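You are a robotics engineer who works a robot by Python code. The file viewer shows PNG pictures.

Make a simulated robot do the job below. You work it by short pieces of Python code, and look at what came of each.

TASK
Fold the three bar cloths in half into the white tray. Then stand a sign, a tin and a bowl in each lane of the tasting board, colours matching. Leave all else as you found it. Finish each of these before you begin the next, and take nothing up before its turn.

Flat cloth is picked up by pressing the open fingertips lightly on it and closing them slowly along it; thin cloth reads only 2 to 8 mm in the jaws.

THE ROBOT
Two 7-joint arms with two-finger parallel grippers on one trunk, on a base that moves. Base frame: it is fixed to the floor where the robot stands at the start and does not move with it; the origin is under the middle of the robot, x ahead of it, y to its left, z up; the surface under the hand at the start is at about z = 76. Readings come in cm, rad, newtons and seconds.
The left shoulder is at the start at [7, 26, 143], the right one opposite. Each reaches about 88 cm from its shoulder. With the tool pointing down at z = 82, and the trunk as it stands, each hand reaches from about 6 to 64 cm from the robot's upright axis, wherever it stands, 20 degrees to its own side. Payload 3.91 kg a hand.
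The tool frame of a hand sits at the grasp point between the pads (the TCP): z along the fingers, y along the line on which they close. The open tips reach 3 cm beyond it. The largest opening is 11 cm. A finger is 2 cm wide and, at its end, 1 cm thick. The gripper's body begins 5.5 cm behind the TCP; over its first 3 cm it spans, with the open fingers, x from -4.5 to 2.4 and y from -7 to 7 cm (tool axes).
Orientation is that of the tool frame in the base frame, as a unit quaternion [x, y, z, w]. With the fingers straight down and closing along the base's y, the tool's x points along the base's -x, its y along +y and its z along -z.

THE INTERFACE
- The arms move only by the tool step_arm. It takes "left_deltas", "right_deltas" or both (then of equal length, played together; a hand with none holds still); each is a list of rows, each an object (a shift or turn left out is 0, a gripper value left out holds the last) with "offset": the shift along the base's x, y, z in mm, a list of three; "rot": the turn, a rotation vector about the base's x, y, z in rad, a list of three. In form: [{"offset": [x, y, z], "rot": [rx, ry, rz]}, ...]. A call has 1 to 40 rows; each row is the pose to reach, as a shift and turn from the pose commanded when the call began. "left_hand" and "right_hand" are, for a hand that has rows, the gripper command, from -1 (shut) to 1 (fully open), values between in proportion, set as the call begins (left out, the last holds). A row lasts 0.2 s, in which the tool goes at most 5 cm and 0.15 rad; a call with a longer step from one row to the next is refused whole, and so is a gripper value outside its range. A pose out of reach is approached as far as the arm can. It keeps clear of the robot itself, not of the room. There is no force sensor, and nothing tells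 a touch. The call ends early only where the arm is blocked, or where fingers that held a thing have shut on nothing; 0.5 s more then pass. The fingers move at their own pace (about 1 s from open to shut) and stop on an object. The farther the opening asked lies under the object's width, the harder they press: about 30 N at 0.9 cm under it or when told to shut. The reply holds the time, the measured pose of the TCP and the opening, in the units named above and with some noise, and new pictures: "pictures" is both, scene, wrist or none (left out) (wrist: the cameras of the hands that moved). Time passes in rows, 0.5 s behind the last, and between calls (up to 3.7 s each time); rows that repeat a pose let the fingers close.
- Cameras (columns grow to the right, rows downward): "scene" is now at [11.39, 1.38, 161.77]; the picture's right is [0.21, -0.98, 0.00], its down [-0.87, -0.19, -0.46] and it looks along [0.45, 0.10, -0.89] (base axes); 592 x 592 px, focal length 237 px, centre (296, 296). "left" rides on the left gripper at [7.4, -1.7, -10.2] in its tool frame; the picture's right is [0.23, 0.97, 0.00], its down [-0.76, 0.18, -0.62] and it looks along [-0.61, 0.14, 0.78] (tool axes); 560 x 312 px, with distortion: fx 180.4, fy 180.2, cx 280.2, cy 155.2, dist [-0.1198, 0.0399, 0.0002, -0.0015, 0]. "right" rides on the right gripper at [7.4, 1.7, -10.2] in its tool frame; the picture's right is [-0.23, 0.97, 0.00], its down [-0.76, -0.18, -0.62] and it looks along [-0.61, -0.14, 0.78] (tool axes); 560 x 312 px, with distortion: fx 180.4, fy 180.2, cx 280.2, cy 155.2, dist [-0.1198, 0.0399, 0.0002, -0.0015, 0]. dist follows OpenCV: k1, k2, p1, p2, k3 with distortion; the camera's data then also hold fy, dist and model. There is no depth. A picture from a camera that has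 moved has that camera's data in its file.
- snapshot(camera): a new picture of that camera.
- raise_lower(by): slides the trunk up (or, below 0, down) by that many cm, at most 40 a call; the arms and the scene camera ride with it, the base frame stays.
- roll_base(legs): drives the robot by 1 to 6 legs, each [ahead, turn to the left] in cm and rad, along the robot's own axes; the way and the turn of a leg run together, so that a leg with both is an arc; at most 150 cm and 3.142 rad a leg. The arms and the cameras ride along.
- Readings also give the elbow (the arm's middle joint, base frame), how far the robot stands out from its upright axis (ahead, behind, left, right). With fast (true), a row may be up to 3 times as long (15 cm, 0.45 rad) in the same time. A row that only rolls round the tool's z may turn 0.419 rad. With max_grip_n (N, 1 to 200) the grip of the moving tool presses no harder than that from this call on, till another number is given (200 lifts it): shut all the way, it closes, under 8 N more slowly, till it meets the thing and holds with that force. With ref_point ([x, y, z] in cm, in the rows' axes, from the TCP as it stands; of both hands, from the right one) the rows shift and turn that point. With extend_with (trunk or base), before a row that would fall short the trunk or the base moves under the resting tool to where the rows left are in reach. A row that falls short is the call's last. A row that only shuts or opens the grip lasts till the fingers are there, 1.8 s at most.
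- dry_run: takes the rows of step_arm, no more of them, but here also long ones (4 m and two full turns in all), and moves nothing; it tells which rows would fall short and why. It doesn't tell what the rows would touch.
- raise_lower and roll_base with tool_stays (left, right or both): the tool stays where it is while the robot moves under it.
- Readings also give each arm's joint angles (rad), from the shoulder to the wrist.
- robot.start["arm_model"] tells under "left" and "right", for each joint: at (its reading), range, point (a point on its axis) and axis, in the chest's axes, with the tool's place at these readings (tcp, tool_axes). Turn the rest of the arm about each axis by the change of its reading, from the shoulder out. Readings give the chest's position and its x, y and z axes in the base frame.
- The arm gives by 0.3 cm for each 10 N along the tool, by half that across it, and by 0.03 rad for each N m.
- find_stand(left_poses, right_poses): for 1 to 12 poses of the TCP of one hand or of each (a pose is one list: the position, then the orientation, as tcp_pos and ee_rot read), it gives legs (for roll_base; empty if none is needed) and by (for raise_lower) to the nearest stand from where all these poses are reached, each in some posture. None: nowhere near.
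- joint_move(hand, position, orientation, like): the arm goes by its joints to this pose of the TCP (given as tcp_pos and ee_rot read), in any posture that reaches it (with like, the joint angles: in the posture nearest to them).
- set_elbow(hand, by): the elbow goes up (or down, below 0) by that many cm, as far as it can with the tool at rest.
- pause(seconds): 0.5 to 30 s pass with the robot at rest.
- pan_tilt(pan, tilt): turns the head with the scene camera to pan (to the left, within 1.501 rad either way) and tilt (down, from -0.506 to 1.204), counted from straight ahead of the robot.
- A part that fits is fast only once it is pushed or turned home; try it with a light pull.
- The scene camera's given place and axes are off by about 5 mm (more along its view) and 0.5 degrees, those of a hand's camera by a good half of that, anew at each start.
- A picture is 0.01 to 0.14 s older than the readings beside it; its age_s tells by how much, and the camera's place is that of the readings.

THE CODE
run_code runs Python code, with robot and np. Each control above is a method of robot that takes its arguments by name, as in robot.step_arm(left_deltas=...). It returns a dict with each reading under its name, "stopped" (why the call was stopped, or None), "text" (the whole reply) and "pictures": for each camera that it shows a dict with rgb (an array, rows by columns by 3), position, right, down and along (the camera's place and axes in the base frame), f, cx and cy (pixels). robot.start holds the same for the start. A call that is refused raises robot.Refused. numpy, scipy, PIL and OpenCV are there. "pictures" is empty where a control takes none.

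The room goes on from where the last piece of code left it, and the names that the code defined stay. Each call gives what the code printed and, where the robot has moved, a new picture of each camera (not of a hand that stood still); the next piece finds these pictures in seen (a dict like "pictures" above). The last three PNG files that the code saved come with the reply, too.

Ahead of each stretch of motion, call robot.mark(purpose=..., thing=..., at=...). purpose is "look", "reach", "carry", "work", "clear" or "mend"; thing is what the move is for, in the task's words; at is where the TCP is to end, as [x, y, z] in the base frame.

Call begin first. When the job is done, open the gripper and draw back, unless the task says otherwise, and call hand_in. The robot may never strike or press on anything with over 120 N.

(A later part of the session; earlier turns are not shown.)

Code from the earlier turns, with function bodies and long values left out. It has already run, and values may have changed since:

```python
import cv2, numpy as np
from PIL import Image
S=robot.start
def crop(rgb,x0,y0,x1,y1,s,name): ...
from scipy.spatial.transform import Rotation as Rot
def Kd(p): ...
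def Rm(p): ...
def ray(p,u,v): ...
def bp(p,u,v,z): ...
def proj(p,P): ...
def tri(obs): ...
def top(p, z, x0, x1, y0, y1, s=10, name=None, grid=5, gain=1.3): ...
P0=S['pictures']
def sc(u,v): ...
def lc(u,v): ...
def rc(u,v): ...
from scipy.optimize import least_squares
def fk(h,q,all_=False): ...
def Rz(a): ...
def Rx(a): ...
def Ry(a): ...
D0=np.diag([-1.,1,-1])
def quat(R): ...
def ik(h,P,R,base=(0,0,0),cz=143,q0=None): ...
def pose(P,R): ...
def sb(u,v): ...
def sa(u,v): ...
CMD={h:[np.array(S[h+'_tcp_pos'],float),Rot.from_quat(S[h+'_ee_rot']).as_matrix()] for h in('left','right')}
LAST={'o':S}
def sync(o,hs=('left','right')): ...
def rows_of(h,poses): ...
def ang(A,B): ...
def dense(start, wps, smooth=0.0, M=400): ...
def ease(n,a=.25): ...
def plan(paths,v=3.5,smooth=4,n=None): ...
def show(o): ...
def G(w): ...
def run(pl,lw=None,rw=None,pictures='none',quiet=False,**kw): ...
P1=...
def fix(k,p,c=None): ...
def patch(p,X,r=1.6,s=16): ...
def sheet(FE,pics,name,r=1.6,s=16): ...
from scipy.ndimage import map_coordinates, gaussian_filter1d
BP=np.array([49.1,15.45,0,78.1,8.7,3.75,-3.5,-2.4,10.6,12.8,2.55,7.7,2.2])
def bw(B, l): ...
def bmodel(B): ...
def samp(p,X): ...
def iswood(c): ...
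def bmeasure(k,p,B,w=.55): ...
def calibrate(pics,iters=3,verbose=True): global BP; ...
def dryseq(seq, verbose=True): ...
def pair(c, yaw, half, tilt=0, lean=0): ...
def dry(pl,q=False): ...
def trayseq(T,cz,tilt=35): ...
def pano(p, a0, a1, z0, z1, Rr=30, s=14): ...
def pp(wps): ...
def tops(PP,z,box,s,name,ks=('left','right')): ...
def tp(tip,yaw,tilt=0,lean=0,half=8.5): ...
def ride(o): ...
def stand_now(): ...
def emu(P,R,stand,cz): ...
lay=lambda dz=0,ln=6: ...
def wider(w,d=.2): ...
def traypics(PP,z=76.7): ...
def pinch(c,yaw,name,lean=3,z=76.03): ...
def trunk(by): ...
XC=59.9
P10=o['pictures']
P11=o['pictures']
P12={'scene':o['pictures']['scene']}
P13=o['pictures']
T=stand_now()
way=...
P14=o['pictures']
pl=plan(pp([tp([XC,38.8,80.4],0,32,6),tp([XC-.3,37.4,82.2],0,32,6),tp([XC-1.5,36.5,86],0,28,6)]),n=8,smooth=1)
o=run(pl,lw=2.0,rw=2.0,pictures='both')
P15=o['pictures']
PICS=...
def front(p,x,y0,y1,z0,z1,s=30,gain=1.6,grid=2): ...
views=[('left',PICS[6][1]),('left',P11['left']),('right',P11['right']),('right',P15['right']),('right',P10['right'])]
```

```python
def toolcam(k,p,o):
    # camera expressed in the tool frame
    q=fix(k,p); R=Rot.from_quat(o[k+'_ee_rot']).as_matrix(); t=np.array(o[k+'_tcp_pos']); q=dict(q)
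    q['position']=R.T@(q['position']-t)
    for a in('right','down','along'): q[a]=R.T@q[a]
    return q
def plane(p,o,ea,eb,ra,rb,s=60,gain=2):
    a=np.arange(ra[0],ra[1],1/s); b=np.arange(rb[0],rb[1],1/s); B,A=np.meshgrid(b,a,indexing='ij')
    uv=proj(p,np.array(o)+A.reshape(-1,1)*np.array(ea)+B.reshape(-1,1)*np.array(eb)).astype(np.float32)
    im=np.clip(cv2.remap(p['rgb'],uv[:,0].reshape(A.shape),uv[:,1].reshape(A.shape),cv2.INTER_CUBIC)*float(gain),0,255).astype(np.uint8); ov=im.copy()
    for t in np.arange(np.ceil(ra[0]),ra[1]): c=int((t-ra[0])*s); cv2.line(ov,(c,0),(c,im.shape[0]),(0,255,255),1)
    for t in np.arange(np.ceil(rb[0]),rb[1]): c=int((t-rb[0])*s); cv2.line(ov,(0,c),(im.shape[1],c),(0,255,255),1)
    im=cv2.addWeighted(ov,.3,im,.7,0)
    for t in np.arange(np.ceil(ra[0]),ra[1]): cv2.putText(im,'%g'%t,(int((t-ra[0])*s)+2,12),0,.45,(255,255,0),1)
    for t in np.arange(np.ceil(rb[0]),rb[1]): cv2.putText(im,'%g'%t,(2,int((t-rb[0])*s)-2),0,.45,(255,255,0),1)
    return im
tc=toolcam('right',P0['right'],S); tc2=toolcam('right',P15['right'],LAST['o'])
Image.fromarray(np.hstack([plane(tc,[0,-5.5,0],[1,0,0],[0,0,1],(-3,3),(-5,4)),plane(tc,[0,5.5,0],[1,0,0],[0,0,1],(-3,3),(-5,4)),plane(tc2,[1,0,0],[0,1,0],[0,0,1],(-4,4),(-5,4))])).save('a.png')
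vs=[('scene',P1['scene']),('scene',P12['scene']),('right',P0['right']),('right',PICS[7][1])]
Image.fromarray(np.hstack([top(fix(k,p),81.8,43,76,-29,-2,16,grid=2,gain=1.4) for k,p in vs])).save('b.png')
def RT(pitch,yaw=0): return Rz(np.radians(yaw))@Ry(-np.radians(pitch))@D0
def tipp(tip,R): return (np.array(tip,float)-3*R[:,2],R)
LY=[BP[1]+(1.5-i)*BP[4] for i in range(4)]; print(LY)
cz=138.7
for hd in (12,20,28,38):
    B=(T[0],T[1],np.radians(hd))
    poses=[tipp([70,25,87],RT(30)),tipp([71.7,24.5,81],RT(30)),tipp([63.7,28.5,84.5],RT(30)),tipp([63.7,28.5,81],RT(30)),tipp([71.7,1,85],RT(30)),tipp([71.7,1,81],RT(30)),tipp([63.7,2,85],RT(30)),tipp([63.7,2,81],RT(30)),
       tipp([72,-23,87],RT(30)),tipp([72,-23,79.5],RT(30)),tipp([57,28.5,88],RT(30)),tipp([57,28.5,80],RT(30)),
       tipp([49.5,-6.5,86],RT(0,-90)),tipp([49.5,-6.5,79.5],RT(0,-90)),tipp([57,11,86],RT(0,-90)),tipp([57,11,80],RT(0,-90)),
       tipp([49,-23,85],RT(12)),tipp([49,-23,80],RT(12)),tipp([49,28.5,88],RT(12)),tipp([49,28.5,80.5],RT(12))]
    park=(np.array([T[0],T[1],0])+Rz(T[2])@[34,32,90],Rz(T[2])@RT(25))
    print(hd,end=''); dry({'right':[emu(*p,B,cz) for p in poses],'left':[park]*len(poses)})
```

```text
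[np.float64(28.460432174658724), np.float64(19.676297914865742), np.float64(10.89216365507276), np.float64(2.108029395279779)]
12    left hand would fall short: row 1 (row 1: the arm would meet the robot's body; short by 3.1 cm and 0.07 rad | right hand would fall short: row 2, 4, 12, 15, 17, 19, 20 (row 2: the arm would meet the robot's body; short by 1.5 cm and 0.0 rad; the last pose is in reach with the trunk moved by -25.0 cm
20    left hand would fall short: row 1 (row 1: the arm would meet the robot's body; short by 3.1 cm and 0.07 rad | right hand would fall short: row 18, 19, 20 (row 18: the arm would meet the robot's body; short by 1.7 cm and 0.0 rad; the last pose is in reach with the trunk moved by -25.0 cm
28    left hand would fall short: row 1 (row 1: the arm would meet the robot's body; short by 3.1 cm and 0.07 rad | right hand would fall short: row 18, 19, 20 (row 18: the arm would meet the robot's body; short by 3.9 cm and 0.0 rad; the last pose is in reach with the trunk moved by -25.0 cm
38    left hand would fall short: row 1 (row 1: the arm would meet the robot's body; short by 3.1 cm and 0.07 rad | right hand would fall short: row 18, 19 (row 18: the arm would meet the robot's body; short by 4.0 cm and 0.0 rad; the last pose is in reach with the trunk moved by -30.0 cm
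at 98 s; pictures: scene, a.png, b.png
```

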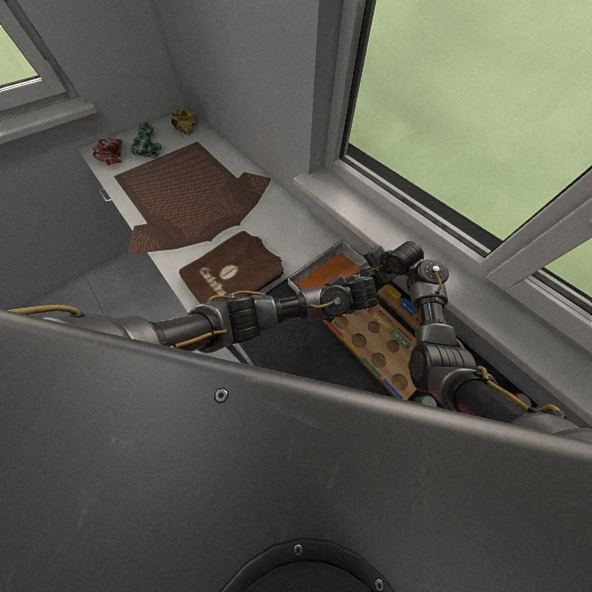

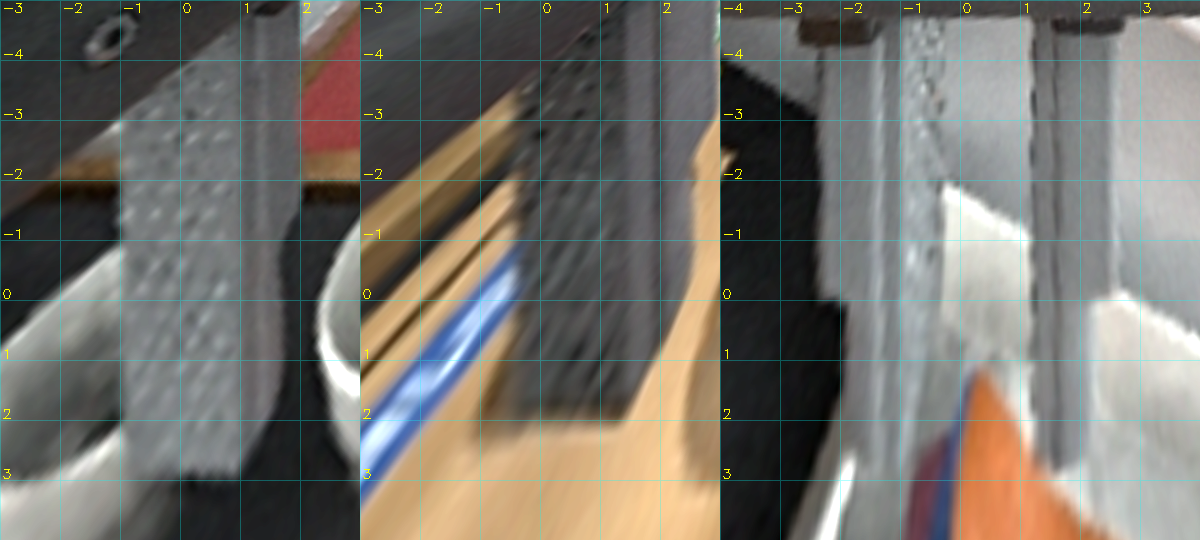

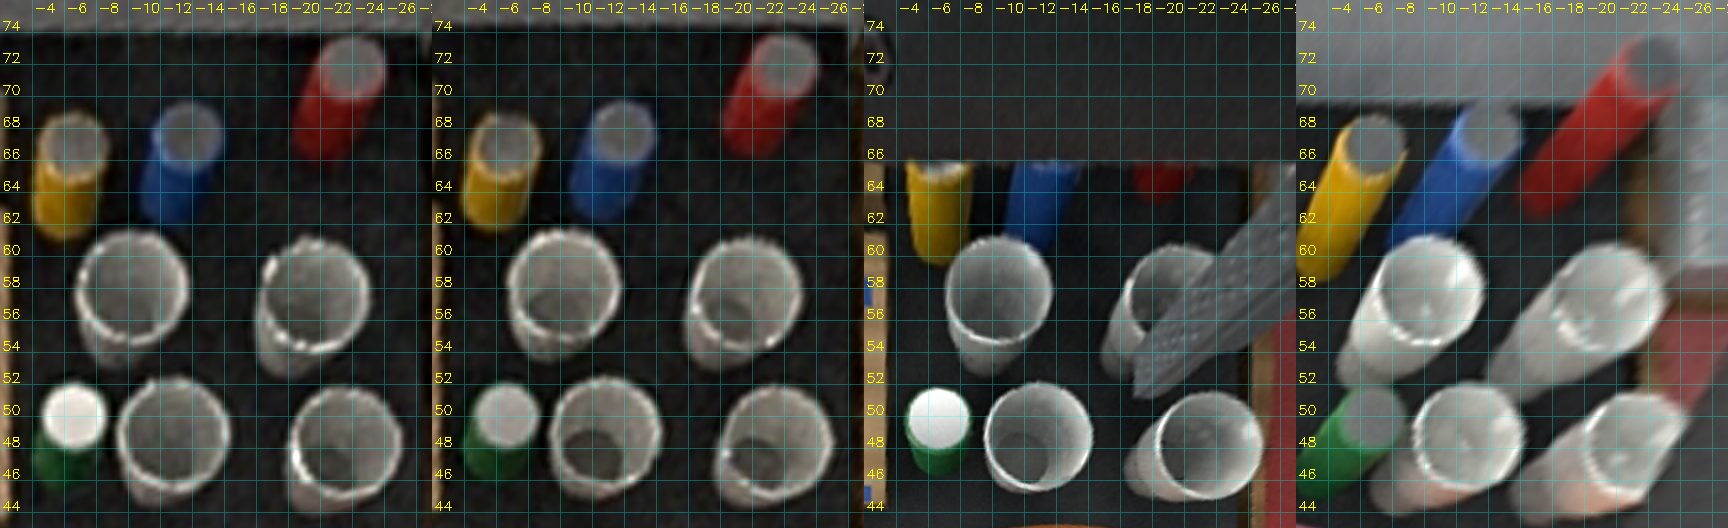

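```python
R30=RT(30)
pl=plan({'left':[([40,44,88],CMD['left'][1]),([29,48,86],CMD['left'][1])],'right':[tipp([67.5,30,86.2],Rx(.22)@RT(20)),tipp([70.3,24.5,84.8],R30)]},v=3.6,smooth=5)
o=dry(pl); assert 'every row' in o['text']
robot.mark(purpose='reach',thing='yellow sign',at=pl['right'][-1][0].round(1).tolist())
o=run(pl,rw=6.7,pictures='both')
Q1=o['pictures']; PICS.append(('right',Q1['right']))
r=fix('right',Q1['right'])
Image.fromarray(np.vstack([front(r,71.3,12,32,76,85,60,grid=1),top(r,BP[3],60,75,12,32,60,grid=1,gain=1.6)])).save('b.png')
top(fix('scene',Q1['scene']),77.5,42,78,32,58,24,'a.png',grid=2,gain=1.6)
```

```text
every row is in reach
stopped: None t 100.3
left [28.97, 48.03, 86.05] err [-0.03  0.03  0.05] rot err 0.005 w 2.01 elbow [-1.4, 51.6, 106.4] q [0.332, 0.496, -1.176, 1.857, 0.126, -1.655, 0.321]
right [68.86, 24.48, 87.45] err [ 0.06 -0.02  0.05] rot err 0.003 w 6.73 elbow [51.7, -5.1, 107.5] q [0.487, 0.318, -0.752, 1.408, -0.347, -1.44, 1.674]
base [8.82, 6.97, 0.662] chest [9.01, 6.94, 138.75] out [62.0, 28.0, 49.0, 44.0]
at 100 s; pictures: scene, right, left, b.png, a.png
```

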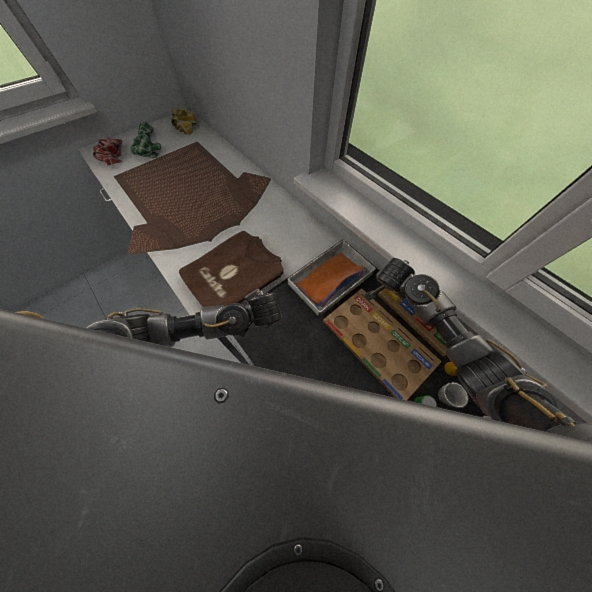

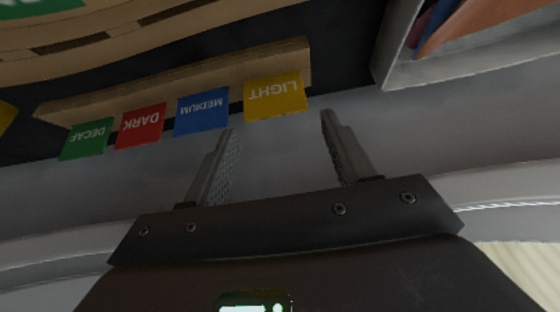

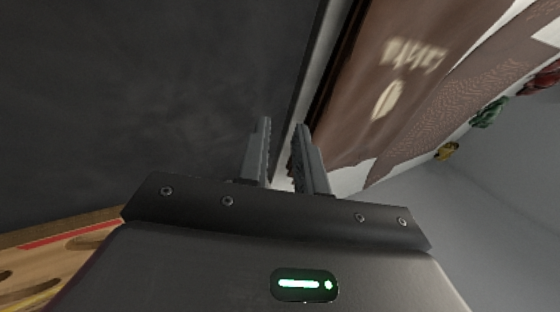

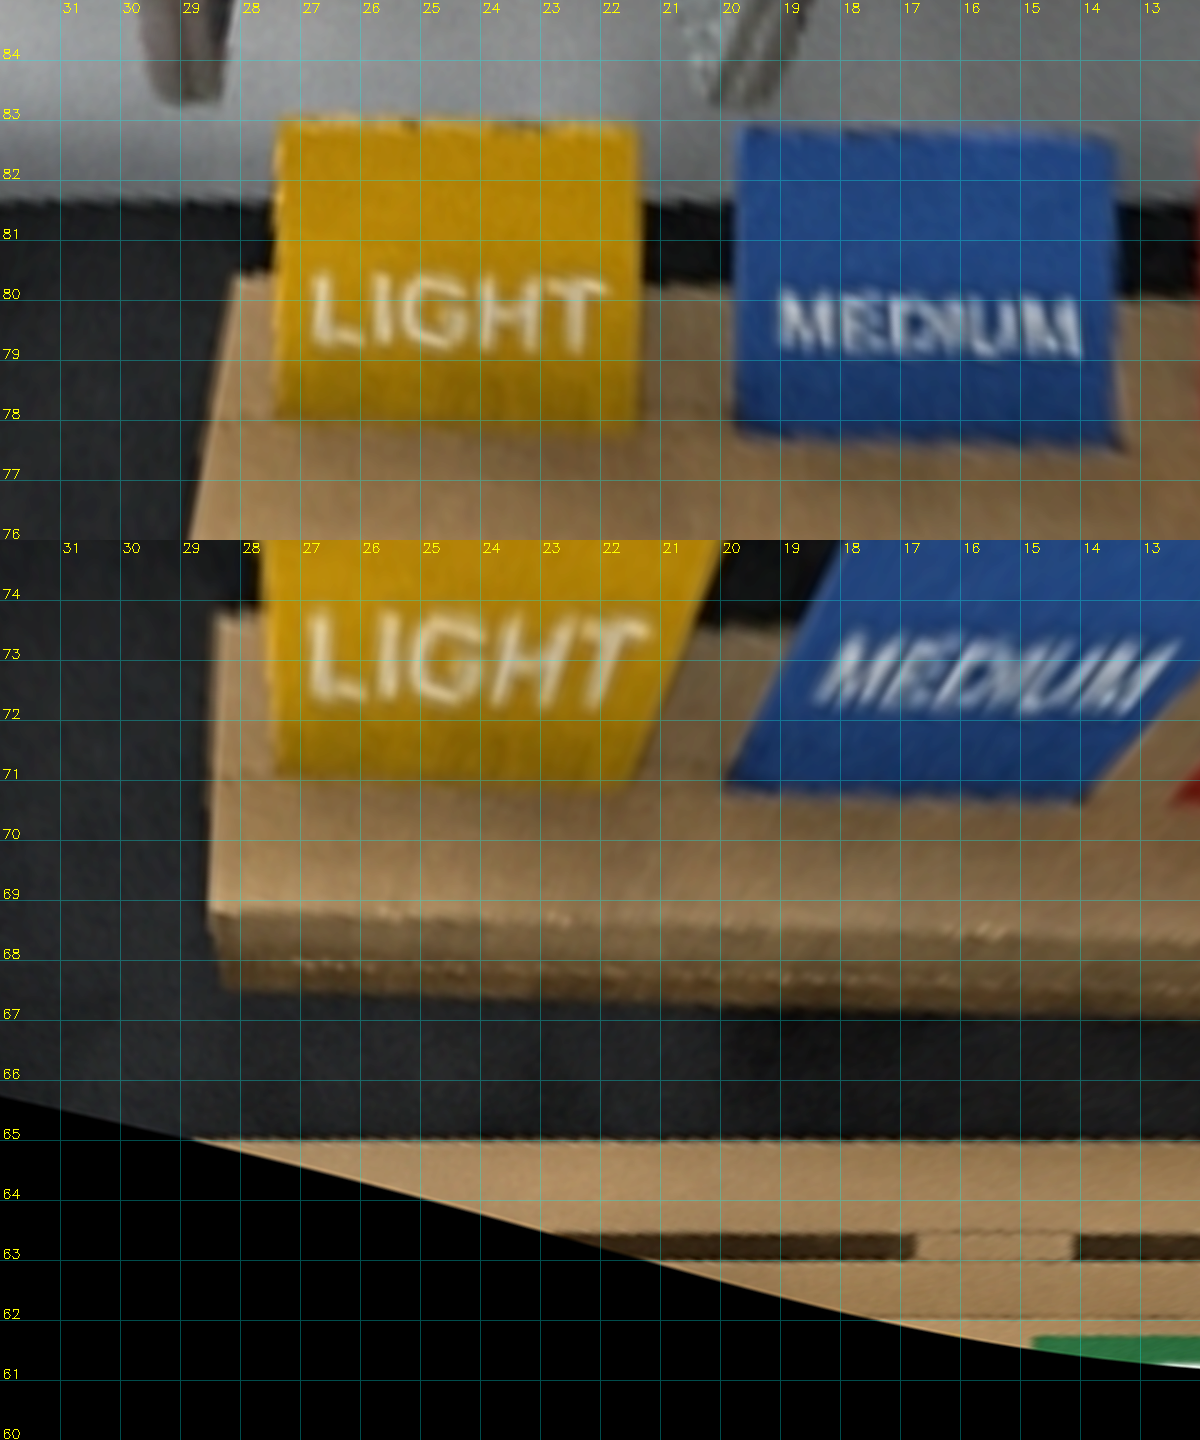

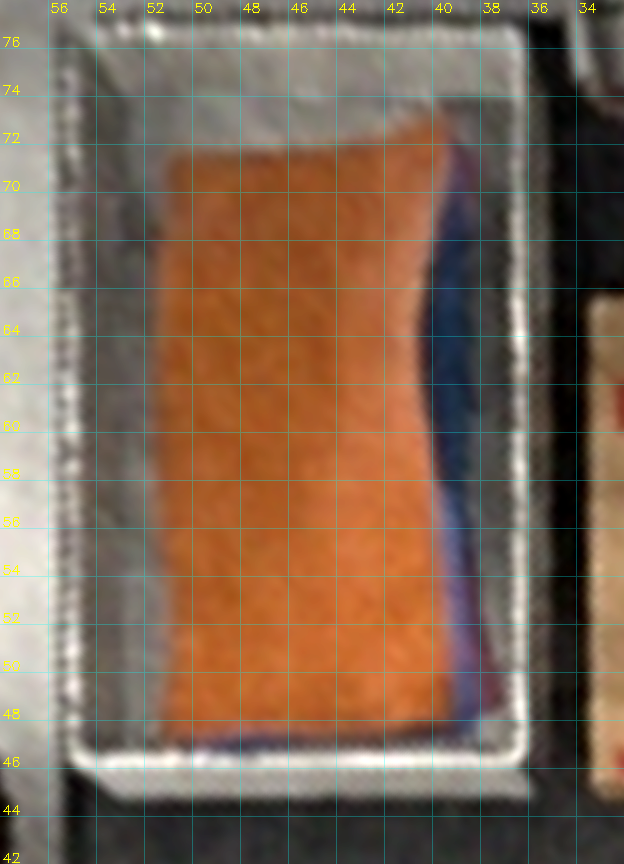

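```python
crop(Q1['right']['rgb'],380,0,560,100,7,'c.png')
s=fix('scene',Q1['scene']); r15=fix('right',P15['right']); l15=fix('left',P15['left'])
Image.fromarray(np.vstack([np.hstack([top(p,z,56,76,35,47,22,grid=2,gain=1.8) for p in (s,r,r15,fix('scene',P15['scene']))]) for z in (78.5,79.5,80.5)])).save('a.png')
```

```text
at 100 s; pictures: c.png, a.png
```

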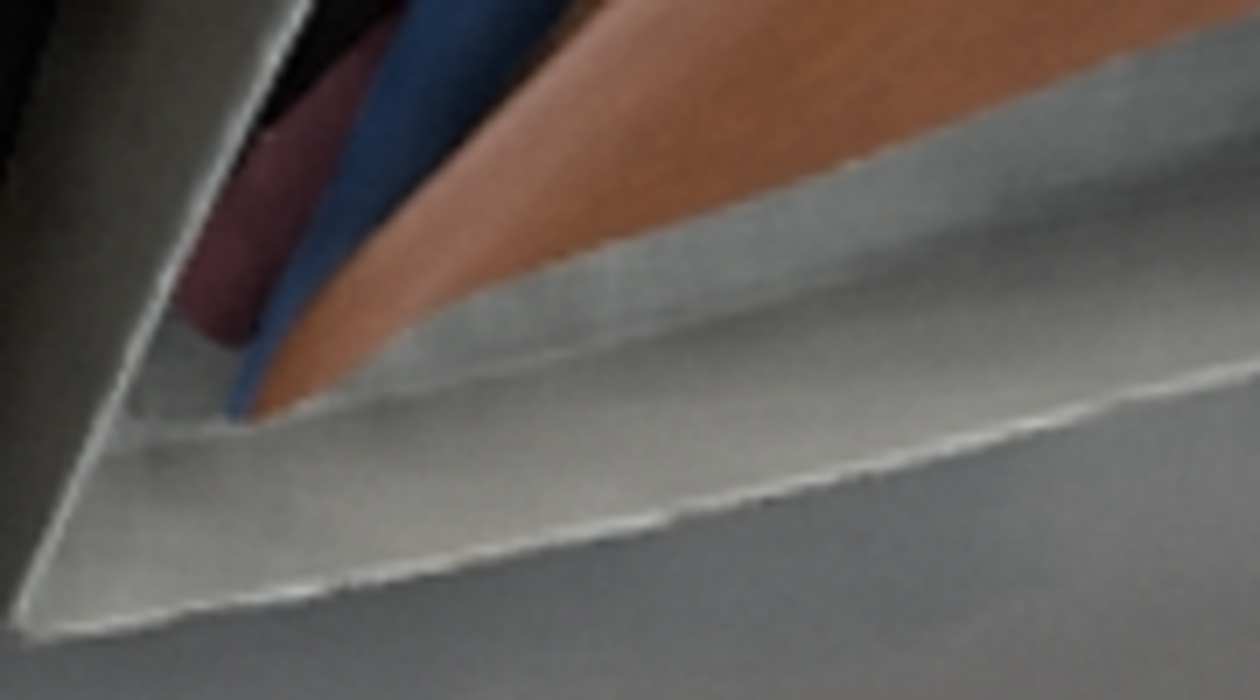

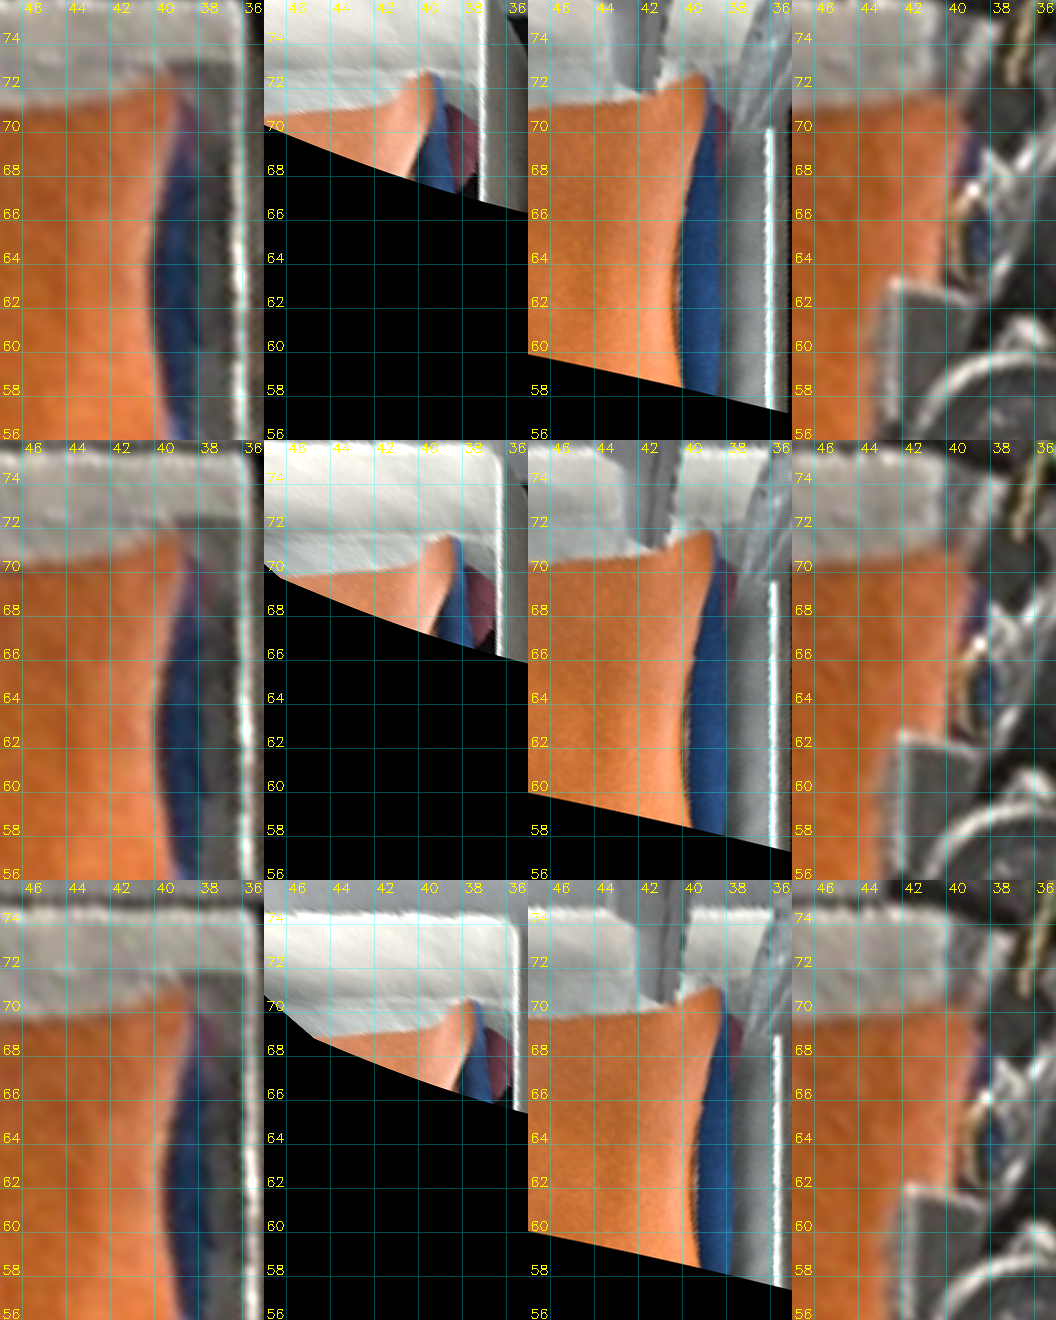

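```python
RR=RT(30,-1.9)
def go(wps,v=3.5,smooth=3,n=None,w=None,pics='none',hold=0,pre=0,**kw):
    pl=plan({'right':wps},v=v,smooth=smooth,n=n)
    pl['right']=[tuple(CMD['right'])]*pre+pl['right']+[pl['right'][-1]]*hold
    d=dry(pl,True)
    assert 'every row' in d['text'],d['text']
    o=run(pl,rw=w,pictures=pics,quiet=True,**kw)
    R=Rot.from_quat(o['right_ee_rot']).as_matrix()
    print('t',o['clock'],'tcp',o['right_tcp_pos'],'err',np.round(np.array(o['right_tcp_pos'])-CMD['right'][0],2),'rot',np.round(Rot.from_matrix(R@CMD['right'][1].T).as_rotvec(),3),'w',o['right_grip_width'],'elbow',o['right_elbow'],'q',o['right_joint angles'])
    assert not o['stopped']
    return o
def mk(p,t,w): robot.mark(purpose=p,thing=t,at=np.round(w[0],1).tolist())
g=tipp([71.95,24.44,80.3],RR); mk('reach','yellow sign',g)
o=go([tipp([71.6,24.45,83.6],RR),g],n=6,smooth=1,w=6.4,pics='wrist')
Q2=o['pictures']; r=fix('right',Q2['right'])
crop(Q2['right']['rgb'],160,40,400,220,5,'a.png')
Image.fromarray(front(r,71.4,12,32,76,85,60,grid=1)).save('b.png')
```

```text
t 101.7 tcp [70.45, 24.54, 82.97] err [-0.    0.05  0.07] rot [0.001 0.002 0.   ] w 6.44 elbow [52.3, -3.5, 108.1] q [0.538, 0.3, -0.86, 1.199, -0.253, -1.288, 1.691]
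at 102 s; pictures: scene, right, a.png, b.png
```

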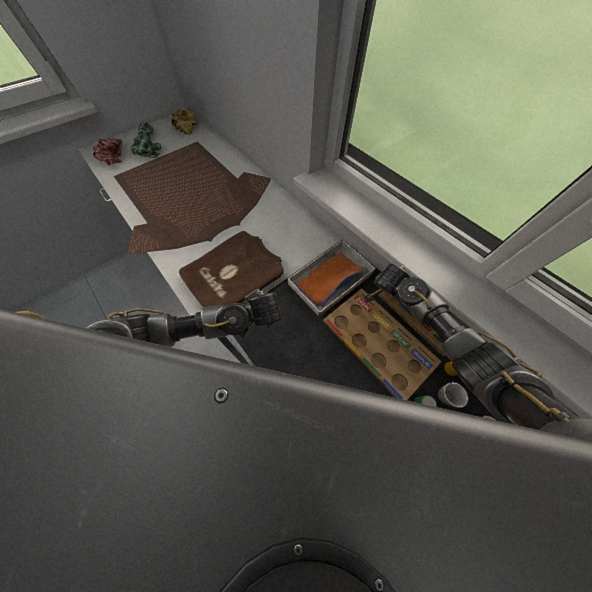

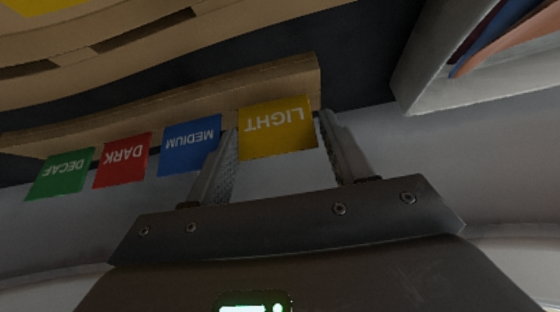

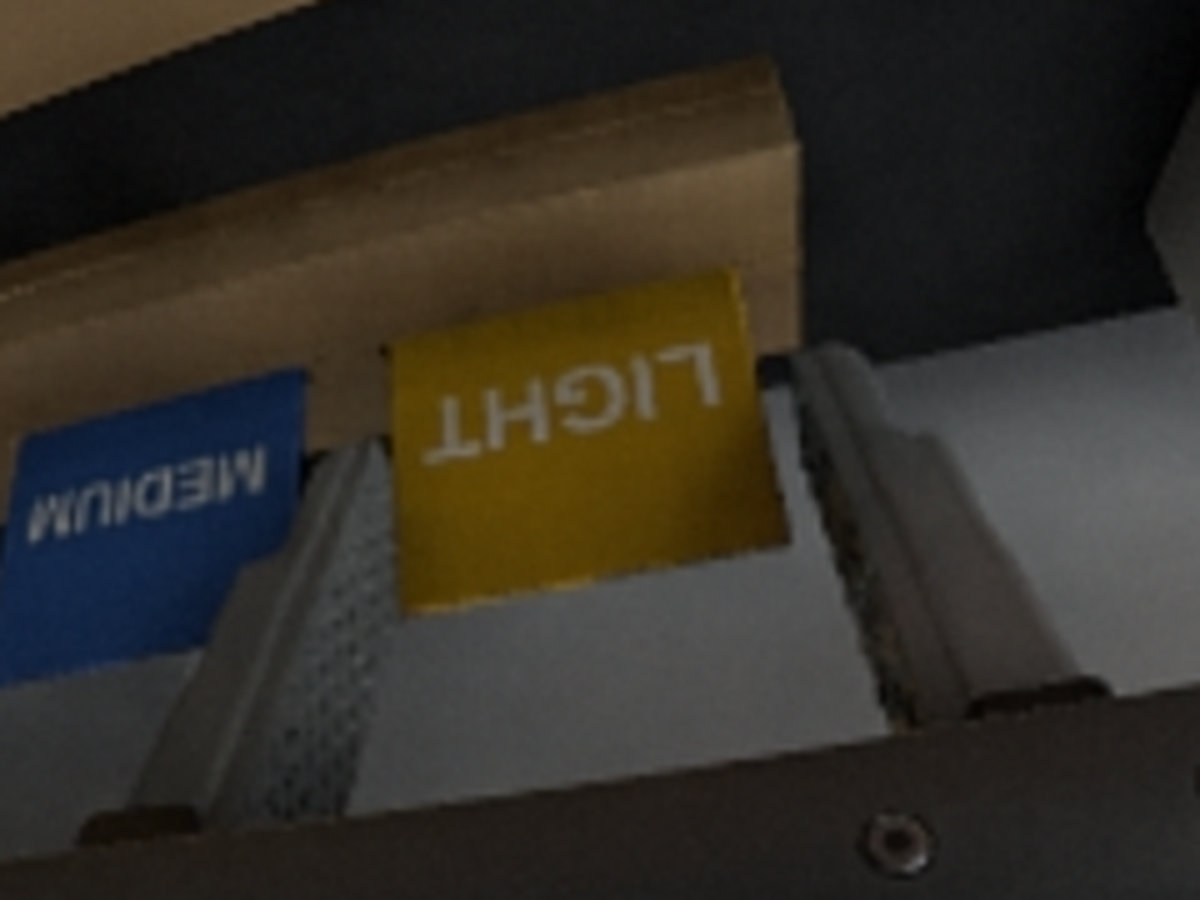

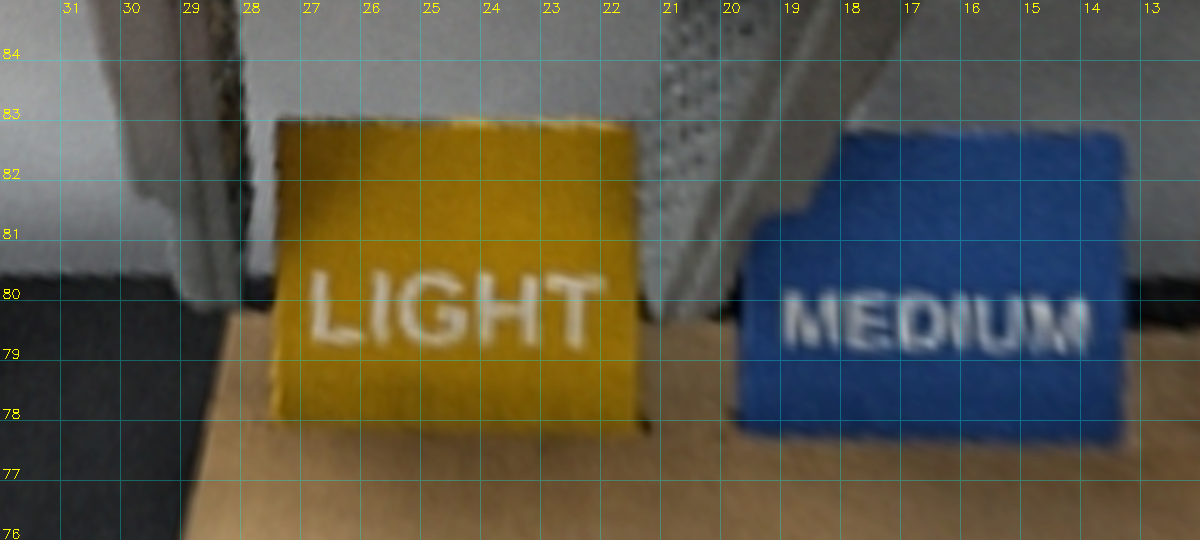

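```python
g=tipp([71.95,24.3,80.3],RR); mk('reach','yellow sign',g)
o=go([g],n=2,smooth=0,w=0,max_grip_n=10,hold=1,pics='wrist'); Q3=o['pictures']; O3=o
u=tipp([71.95,24.3,83.6],RR); mk('carry','yellow sign',u)
o=go([u],n=5,smooth=0,pics='wrist'); Q4=o['pictures']; O4=o
crop(Q4['right']['rgb'],160,20,400,200,5,'a.png')
r=fix('right',Q4['right'])
Image.fromarray(np.vstack([front(fix('right',Q3['right']),71.4,18,32,76,85,60,grid=1),front(r,71.4,18,32,78,88,60,grid=1),top(r,77.85,67,75,18,32,60,grid=1,gain=1.6)])).save('b.png')
```

```text
t 103.2 tcp [70.42, 24.36, 82.94] err [-0.03  0.01  0.04] rot [0.001 0.002 0.   ] w 5.97 elbow [52.3, -3.7, 108.1] q [0.534, 0.304, -0.86, 1.206, -0.251, -1.29, 1.691]
t 104.6 tcp [70.48, 24.33, 86.25] err [ 0.03 -0.02  0.05] rot [0.001 0.002 0.   ] w 5.97 elbow [52.1, -4.5, 107.9] q [0.513, 0.312, -0.766, 1.321, -0.304, -1.391, 1.662]
at 105 s; pictures: scene, right, a.png, b.png
```

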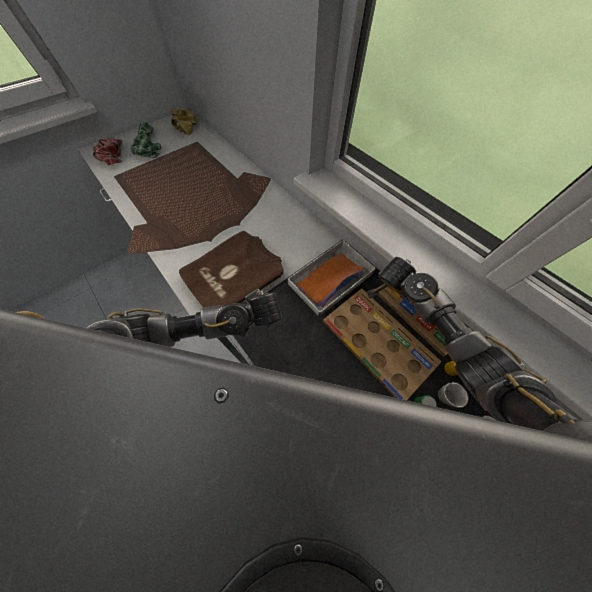

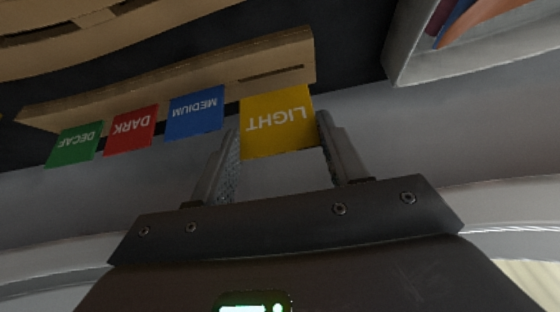

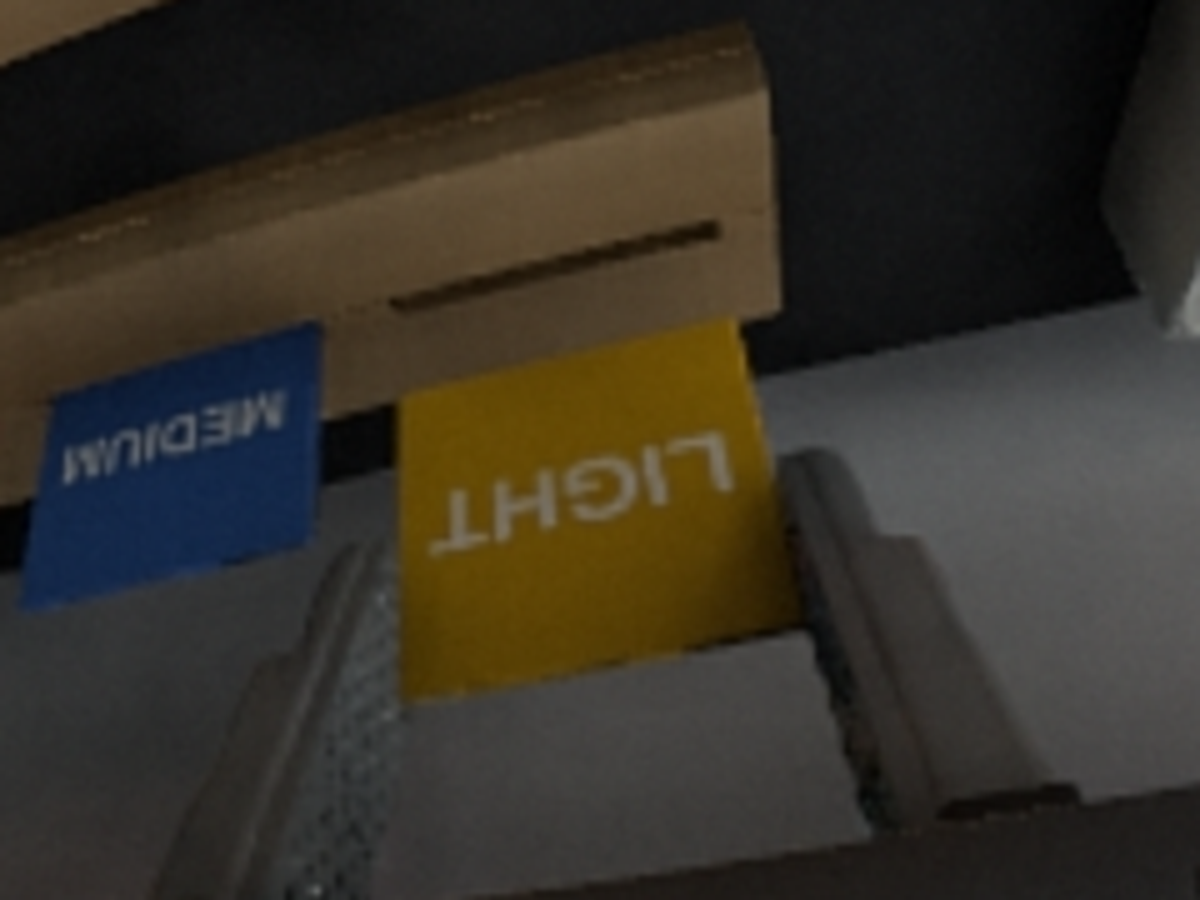

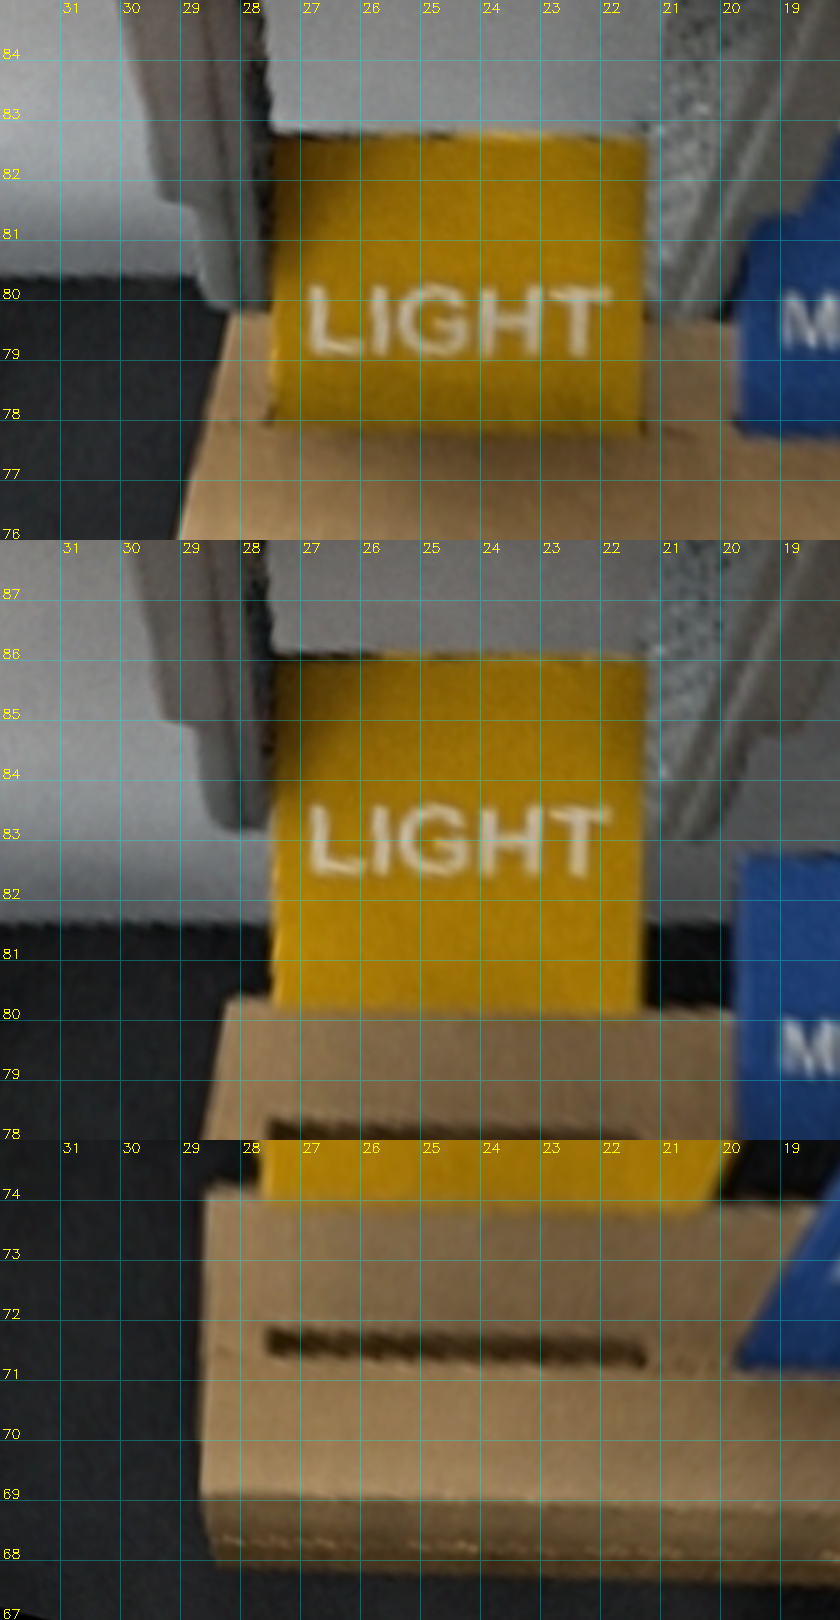

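```python
def edge_pt(rgb,a,n,w=3.0,dark=None):
    # sub-pixel colour edge through pixel a along the unit normal n
    ts=np.linspace(-w,w,41); uv=a+ts[:,None]*n; f=rgb.astype(float); tg=np.array([-n[1],n[0]])
    if uv.min()<1 or uv[:,0].max()>rgb.shape[1]-2 or uv[:,1].max()>rgb.shape[0]-2: return None
    v=np.mean([np.stack([map_coordinates(f[:,:,c],[uv[:,1]+k*tg[1],uv[:,0]+k*tg[0]],order=1) for c in range(3)],1) for k in(-1,0,1)],0)
    d=gaussian_filter1d(v,2.5,axis=0,order=1,mode='nearest')
    g=np.linalg.norm(d,axis=1) if dark is None else d.sum(1)*dark
    i=int(np.argmax(g))
    if i<3 or i>37 or g[i]<.6: return None
    lo=hi=i
    while lo>0 and g[lo-1]>.5*g[i]: lo-=1
    while hi<40 and g[hi+1]>.5*g[i]: hi+=1
    ww=g[lo:hi+1]-.5*g[i]; return a+n*(ts[lo:hi+1]*ww).sum()/ww.sum()
def fit_edges(p,model,x0,prior,iters=3,w=3.0):
    # model(x)-> points, tangents (3D), dark signs ; prior: sigmas
    x=np.array(x0,float); xp=x.copy()
    for it in range(iters):
        X,Tg,dk=model(x); a=proj(p,X); t=proj(p,X+.05*Tg)-a; t/=np.linalg.norm(t,axis=1,keepdims=True); N=np.stack([-t[:,1],t[:,0]],1)
        if dk is not None:
            out=proj(p,X+.05*dk)-a; sg=np.sign((out*N).sum(1))
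        m=[edge_pt(p['rgb'],a[j],N[j],w if it==0 else 2.0,None if dk is None else sg[j]) for j in range(len(a))]
        ok=np.array([q is not None for q in m]); M=np.array([q for q in m if q is not None])
        def f(x):
            X,_,_=model(x); return np.r_[((proj(p,X[ok])-M)*N[ok]).sum(1)/.3,(x-xp)/prior]
        r=least_squares(f,x,loss='soft_l1'); x=r.x
    return x,ok.sum(),len(ok),np.median(np.abs(r.fun[:ok.sum()]))*.3,M
def card_model(x,t=.3):
    c=x[:3]; A=Rz(x[5])@Ry(x[4])@Rx(x[3]); W,H=x[6],x[7]; P=[];Tg=[]
    for s in np.linspace(-.42,.42,14): P+=[[0,s*W,0],[t,s*W,H]]; Tg+=[[0,1,0]]*2
    for s in np.linspace(.06,.9,14): P+=[[0,W/2,s*H],[0,-W/2,s*H]]; Tg+=[[0,0,1]]*2
    return c+np.array(P)@A.T,np.array(Tg)@A.T,None
def slot_model(z):
    def m(x):
        c=np.array([x[0],x[1],z]); A=Rz(x[2]); Ln,Wd=x[3],x[4]; P=[];Tg=[];D=[]
        for s in np.linspace(-.44,.44,14): P+=[[Wd/2,s*Ln,0],[-Wd/2,s*Ln,0]]; Tg+=[[0,1,0]]*2; D+=[[1,0,0],[-1,0,0]]
        for s in (-.08,-.04,0,.04,.08): P+=[[s*Wd,Ln/2,0],[s*Wd,-Ln/2,0]]; Tg+=[[1,0,0]]*2; D+=[[0,1,0],[0,-1,0]]
        return c+np.array(P)@A.T,np.array(Tg)@A.T,np.array(D)@A.T
    return m
def overlay(p,Ms,box,s,name,gain=2):
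    im=np.array(Image.fromarray(p['rgb']).crop(box).resize(((box[2]-box[0])*s,(box[3]-box[1])*s),Image.BICUBIC)); im=np.clip(im*float(gain),0,255).astype(np.uint8)
    for M,col in Ms:
        for u,v in M: cv2.circle(im,(int((u+.5-box[0])*s),int((v+.5-box[1])*s)),1,col,-1)
    Image.fromarray(im).save(name)
r=fix('right',Q4['right'])
CP=np.array([1,1,1,.1,.1,.1,.001,.3])
x,n,nn,e,M=fit_edges(r,card_model,[71.3,24.42,80.2,0,-.03,-.033,6.0,5.9],CP); print('card',np.round(x,3),n,nn,e); card4=x
for z in (77.85,78.25):
    xs,n,nn,e,M2=fit_edges(r,slot_model(z),[71.55-(z-77.85),24.43,-.033,6.2,.44],np.array([1,1,.1,.5,.2])); print('rack slot',z,np.round(xs,3),n,nn,e)
RB=RT(30,0)
u=tipp([63.7,19.6,82.6],RB); mk('carry','yellow sign',u)
o=go([tipp([69,22.8,84],RT(30,-1.3)),tipp([65,20.2,83.6],RB),u],v=2.5,smooth=2,pics='wrist'); Q5=o['pictures']; O5=o
r=fix('right',Q5['right'])
x,n,nn,e,M=fit_edges(r,card_model,[card4[0]-8.25,card4[1]-4.7,card4[2]-1,card4[3],card4[4],card4[5]+.033,6,card4[7]],CP); print('card',np.round(x,3),n,nn,e); card=x
xs,n,nn,e,M2=fit_edges(r,slot_model(BP[3]),[63.27,LY[1],0,6.15,.44],np.array([1,1,.1,.5,.2])); print('slot',np.round(xs,3),n,nn,e); slot=xs
print(r['position'])
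overlay(r,[(M,(255,0,0)),(M2,(0,255,255))],(200,50,360,180),7,'a.png')
```

```text
card [ 7.1191e+01  2.4451e+01  8.0335e+01  9.0000e-03 -2.2000e-02 -1.6000e-02
  6.0000e+00  5.7710e+00] 56 56 0.11397767172997605
rack slot 77.85 [ 7.1529e+01  2.4395e+01 -2.9000e-02  6.3370e+00  4.4800e-01] 38 38 0.04840492263042295
rack slot 78.25 [ 7.1165e+01  2.4463e+01 -2.9000e-02  6.1470e+00  4.3500e-01] 38 38 0.04850709506343089
t 106.2 tcp [62.19, 19.6, 85.21] err [-0.01  0.    0.01] rot [ 0.004 -0.    -0.007] w 5.97 elbow [49.9, -10.9, 106.2] q [0.356, 0.422, -0.888, 1.627, -0.23, -1.499, 1.749]
card [ 6.2993e+01  1.9740e+01  7.9216e+01 -4.0000e-03 -6.5000e-02  6.0000e-03
  6.0000e+00  5.9070e+00] 56 56 0.1443163944067295
slot [ 6.3102e+01  1.9740e+01 -1.0000e-03  6.1380e+00  4.4400e-01] 38 38 0.06484738369256733
[51.02812062 21.61428118 90.12090363]
at 106 s; pictures: scene, right, a.png
```

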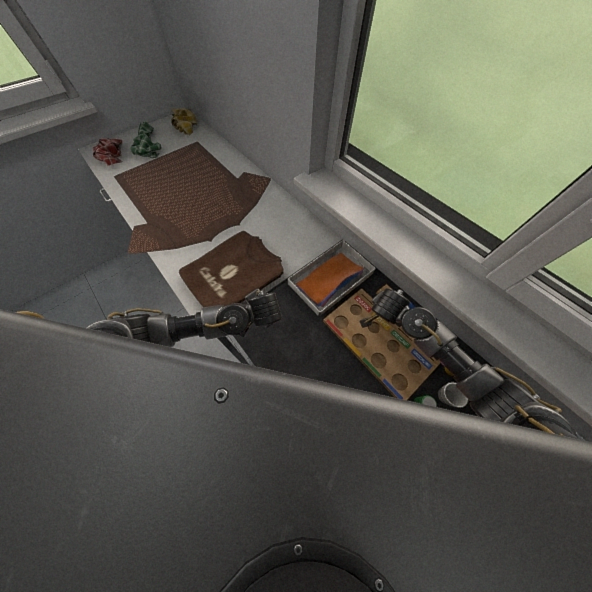

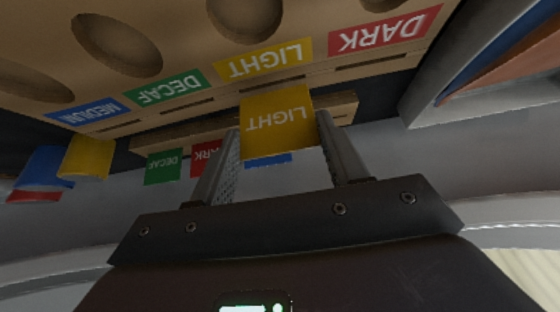

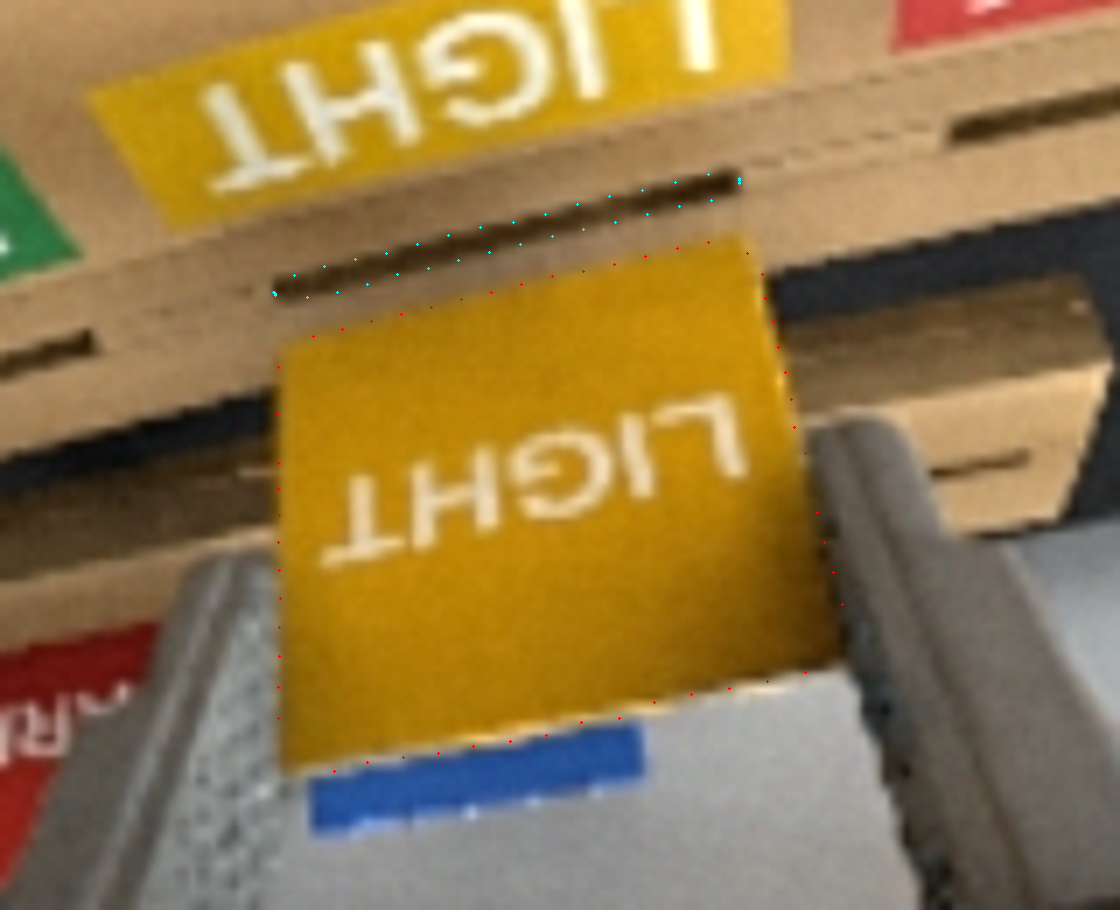

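```python
np.set_printoptions(suppress=True)
def snap(k='right',n=3):
    os_=[robot.snapshot(camera=k) for _ in range(n)]; ps=[o['pictures'][k] for o in os_]
    p=dict(ps[-1]); p['rgb']=np.round(np.mean([q['rgb'] for q in ps],0)).astype(np.uint8)
    for a in('position','right','down','along'): p[a]=np.mean([q[a] for q in ps],0)
    return p,os_[-1]
p5,o=snap(); print(o.keys()); print(o.get('right_tcp_pos'),p5['position'],Q5['right']['position'],p5['along'],Q5['right']['along'])
r=fix('right',p5)
x,n,nn,e,M=fit_edges(r,card_model,card,CP); print('card',np.round(x,3),n,nn,e); card=x
for i in range(4):
    xs,n,nn,e,M2=fit_edges(r,slot_model(BP[3]),[63.15,LY[i],0,6.15,.44],np.array([1,1,.1,.5,.2])); print('slot',i,np.round(xs,3),n,nn,e)
def part(z):
    def m(x):
        c=np.array([x[0],24.46,z]); A=Rz(-.029); P=[];Tg=[];D=[]
        for s in np.linspace(1.7,2.8,8): P+=[[x[1]/2,s,0],[-x[1]/2,s,0]]; Tg+=[[0,1,0]]*2; D+=[[1,0,0],[-1,0,0]]
        return c+np.array(P)@A.T,np.array(Tg)@A.T,np.array(D)@A.T
    return m
for z in (77.85,78.25):
    print(z,'Q5',fit_edges(r,part(z),[71.15-(z-78.25)*1.7,.5],np.array([1,.3]))[:4],'Q4',fit_edges(fix('right',Q4['right']),part(z),[71.15-(z-78.25),.44],np.array([1,.3]))[:4])
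for nm,Q in (('Q1',Q1),('Q2',Q2),('Q3',Q3),('Q4',Q4)):
    xs,n,nn,e,M2=fit_edges(fix('right',Q['right']),slot_model(BP[3]),[63.2,LY[2],0,6.15,.44],np.array([1,1,.1,.5,.2])); print(nm,'slot2',np.round(xs,3),n,nn,e)
```

```text
dict_keys(['stopped', 'text', 'taken', 'pictures'])
None [50.67 21.32 90.43] [50.67 21.32 90.43] [ 0.9157 -0.1442 -0.3752] [ 0.9157 -0.1442 -0.3752]
card [63.062 19.728 79.158 -0.014 -0.092 -0.004  6.     6.007] 56 56 0.1372387545711316
slot 0 [63.123 28.475 -0.005  6.095  0.457] 38 38 0.06446013598865163
slot 1 [63.101 19.74  -0.001  6.137  0.446] 38 38 0.06473010893273885
slot 2 [63.083 11.014 -0.007  6.126  0.427] 38 38 0.04962657201701332
slot 3 [63.068  2.311 -0.005  6.127  0.452] 38 38 0.04803040644925247
77.85 Q5 (array([71.72040647,  0.54740111]), np.int64(16), 16, np.float64(0.13115796310380595)) Q4 (array([71.53464953,  0.42969875]), np.int64(16), 16, np.float64(0.125428196677427))
78.25 Q5 (array([71.04420665,  0.55756758]), np.int64(16), 16, np.float64(0.1445433207799657)) Q4 (array([71.16764165,  0.41734253]), np.int64(16), 16, np.float64(0.11588973056106446))
Q1 slot2 [63.199 11.072 -0.     6.087  0.464] 38 38 0.07385669796655535
Q2 slot2 [63.213 11.088 -0.     6.175  0.459] 19 38 0.10837456630740112
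Q3 slot2 [63.198 11.069 -0.001  6.172  0.463] 20 38 0.09116737554880046
Q4 slot2 [63.228 11.053 -0.002  6.17   0.465] 28 38 0.05965653851564514
at 106 s; pictures: none, as the robot has not moved
```

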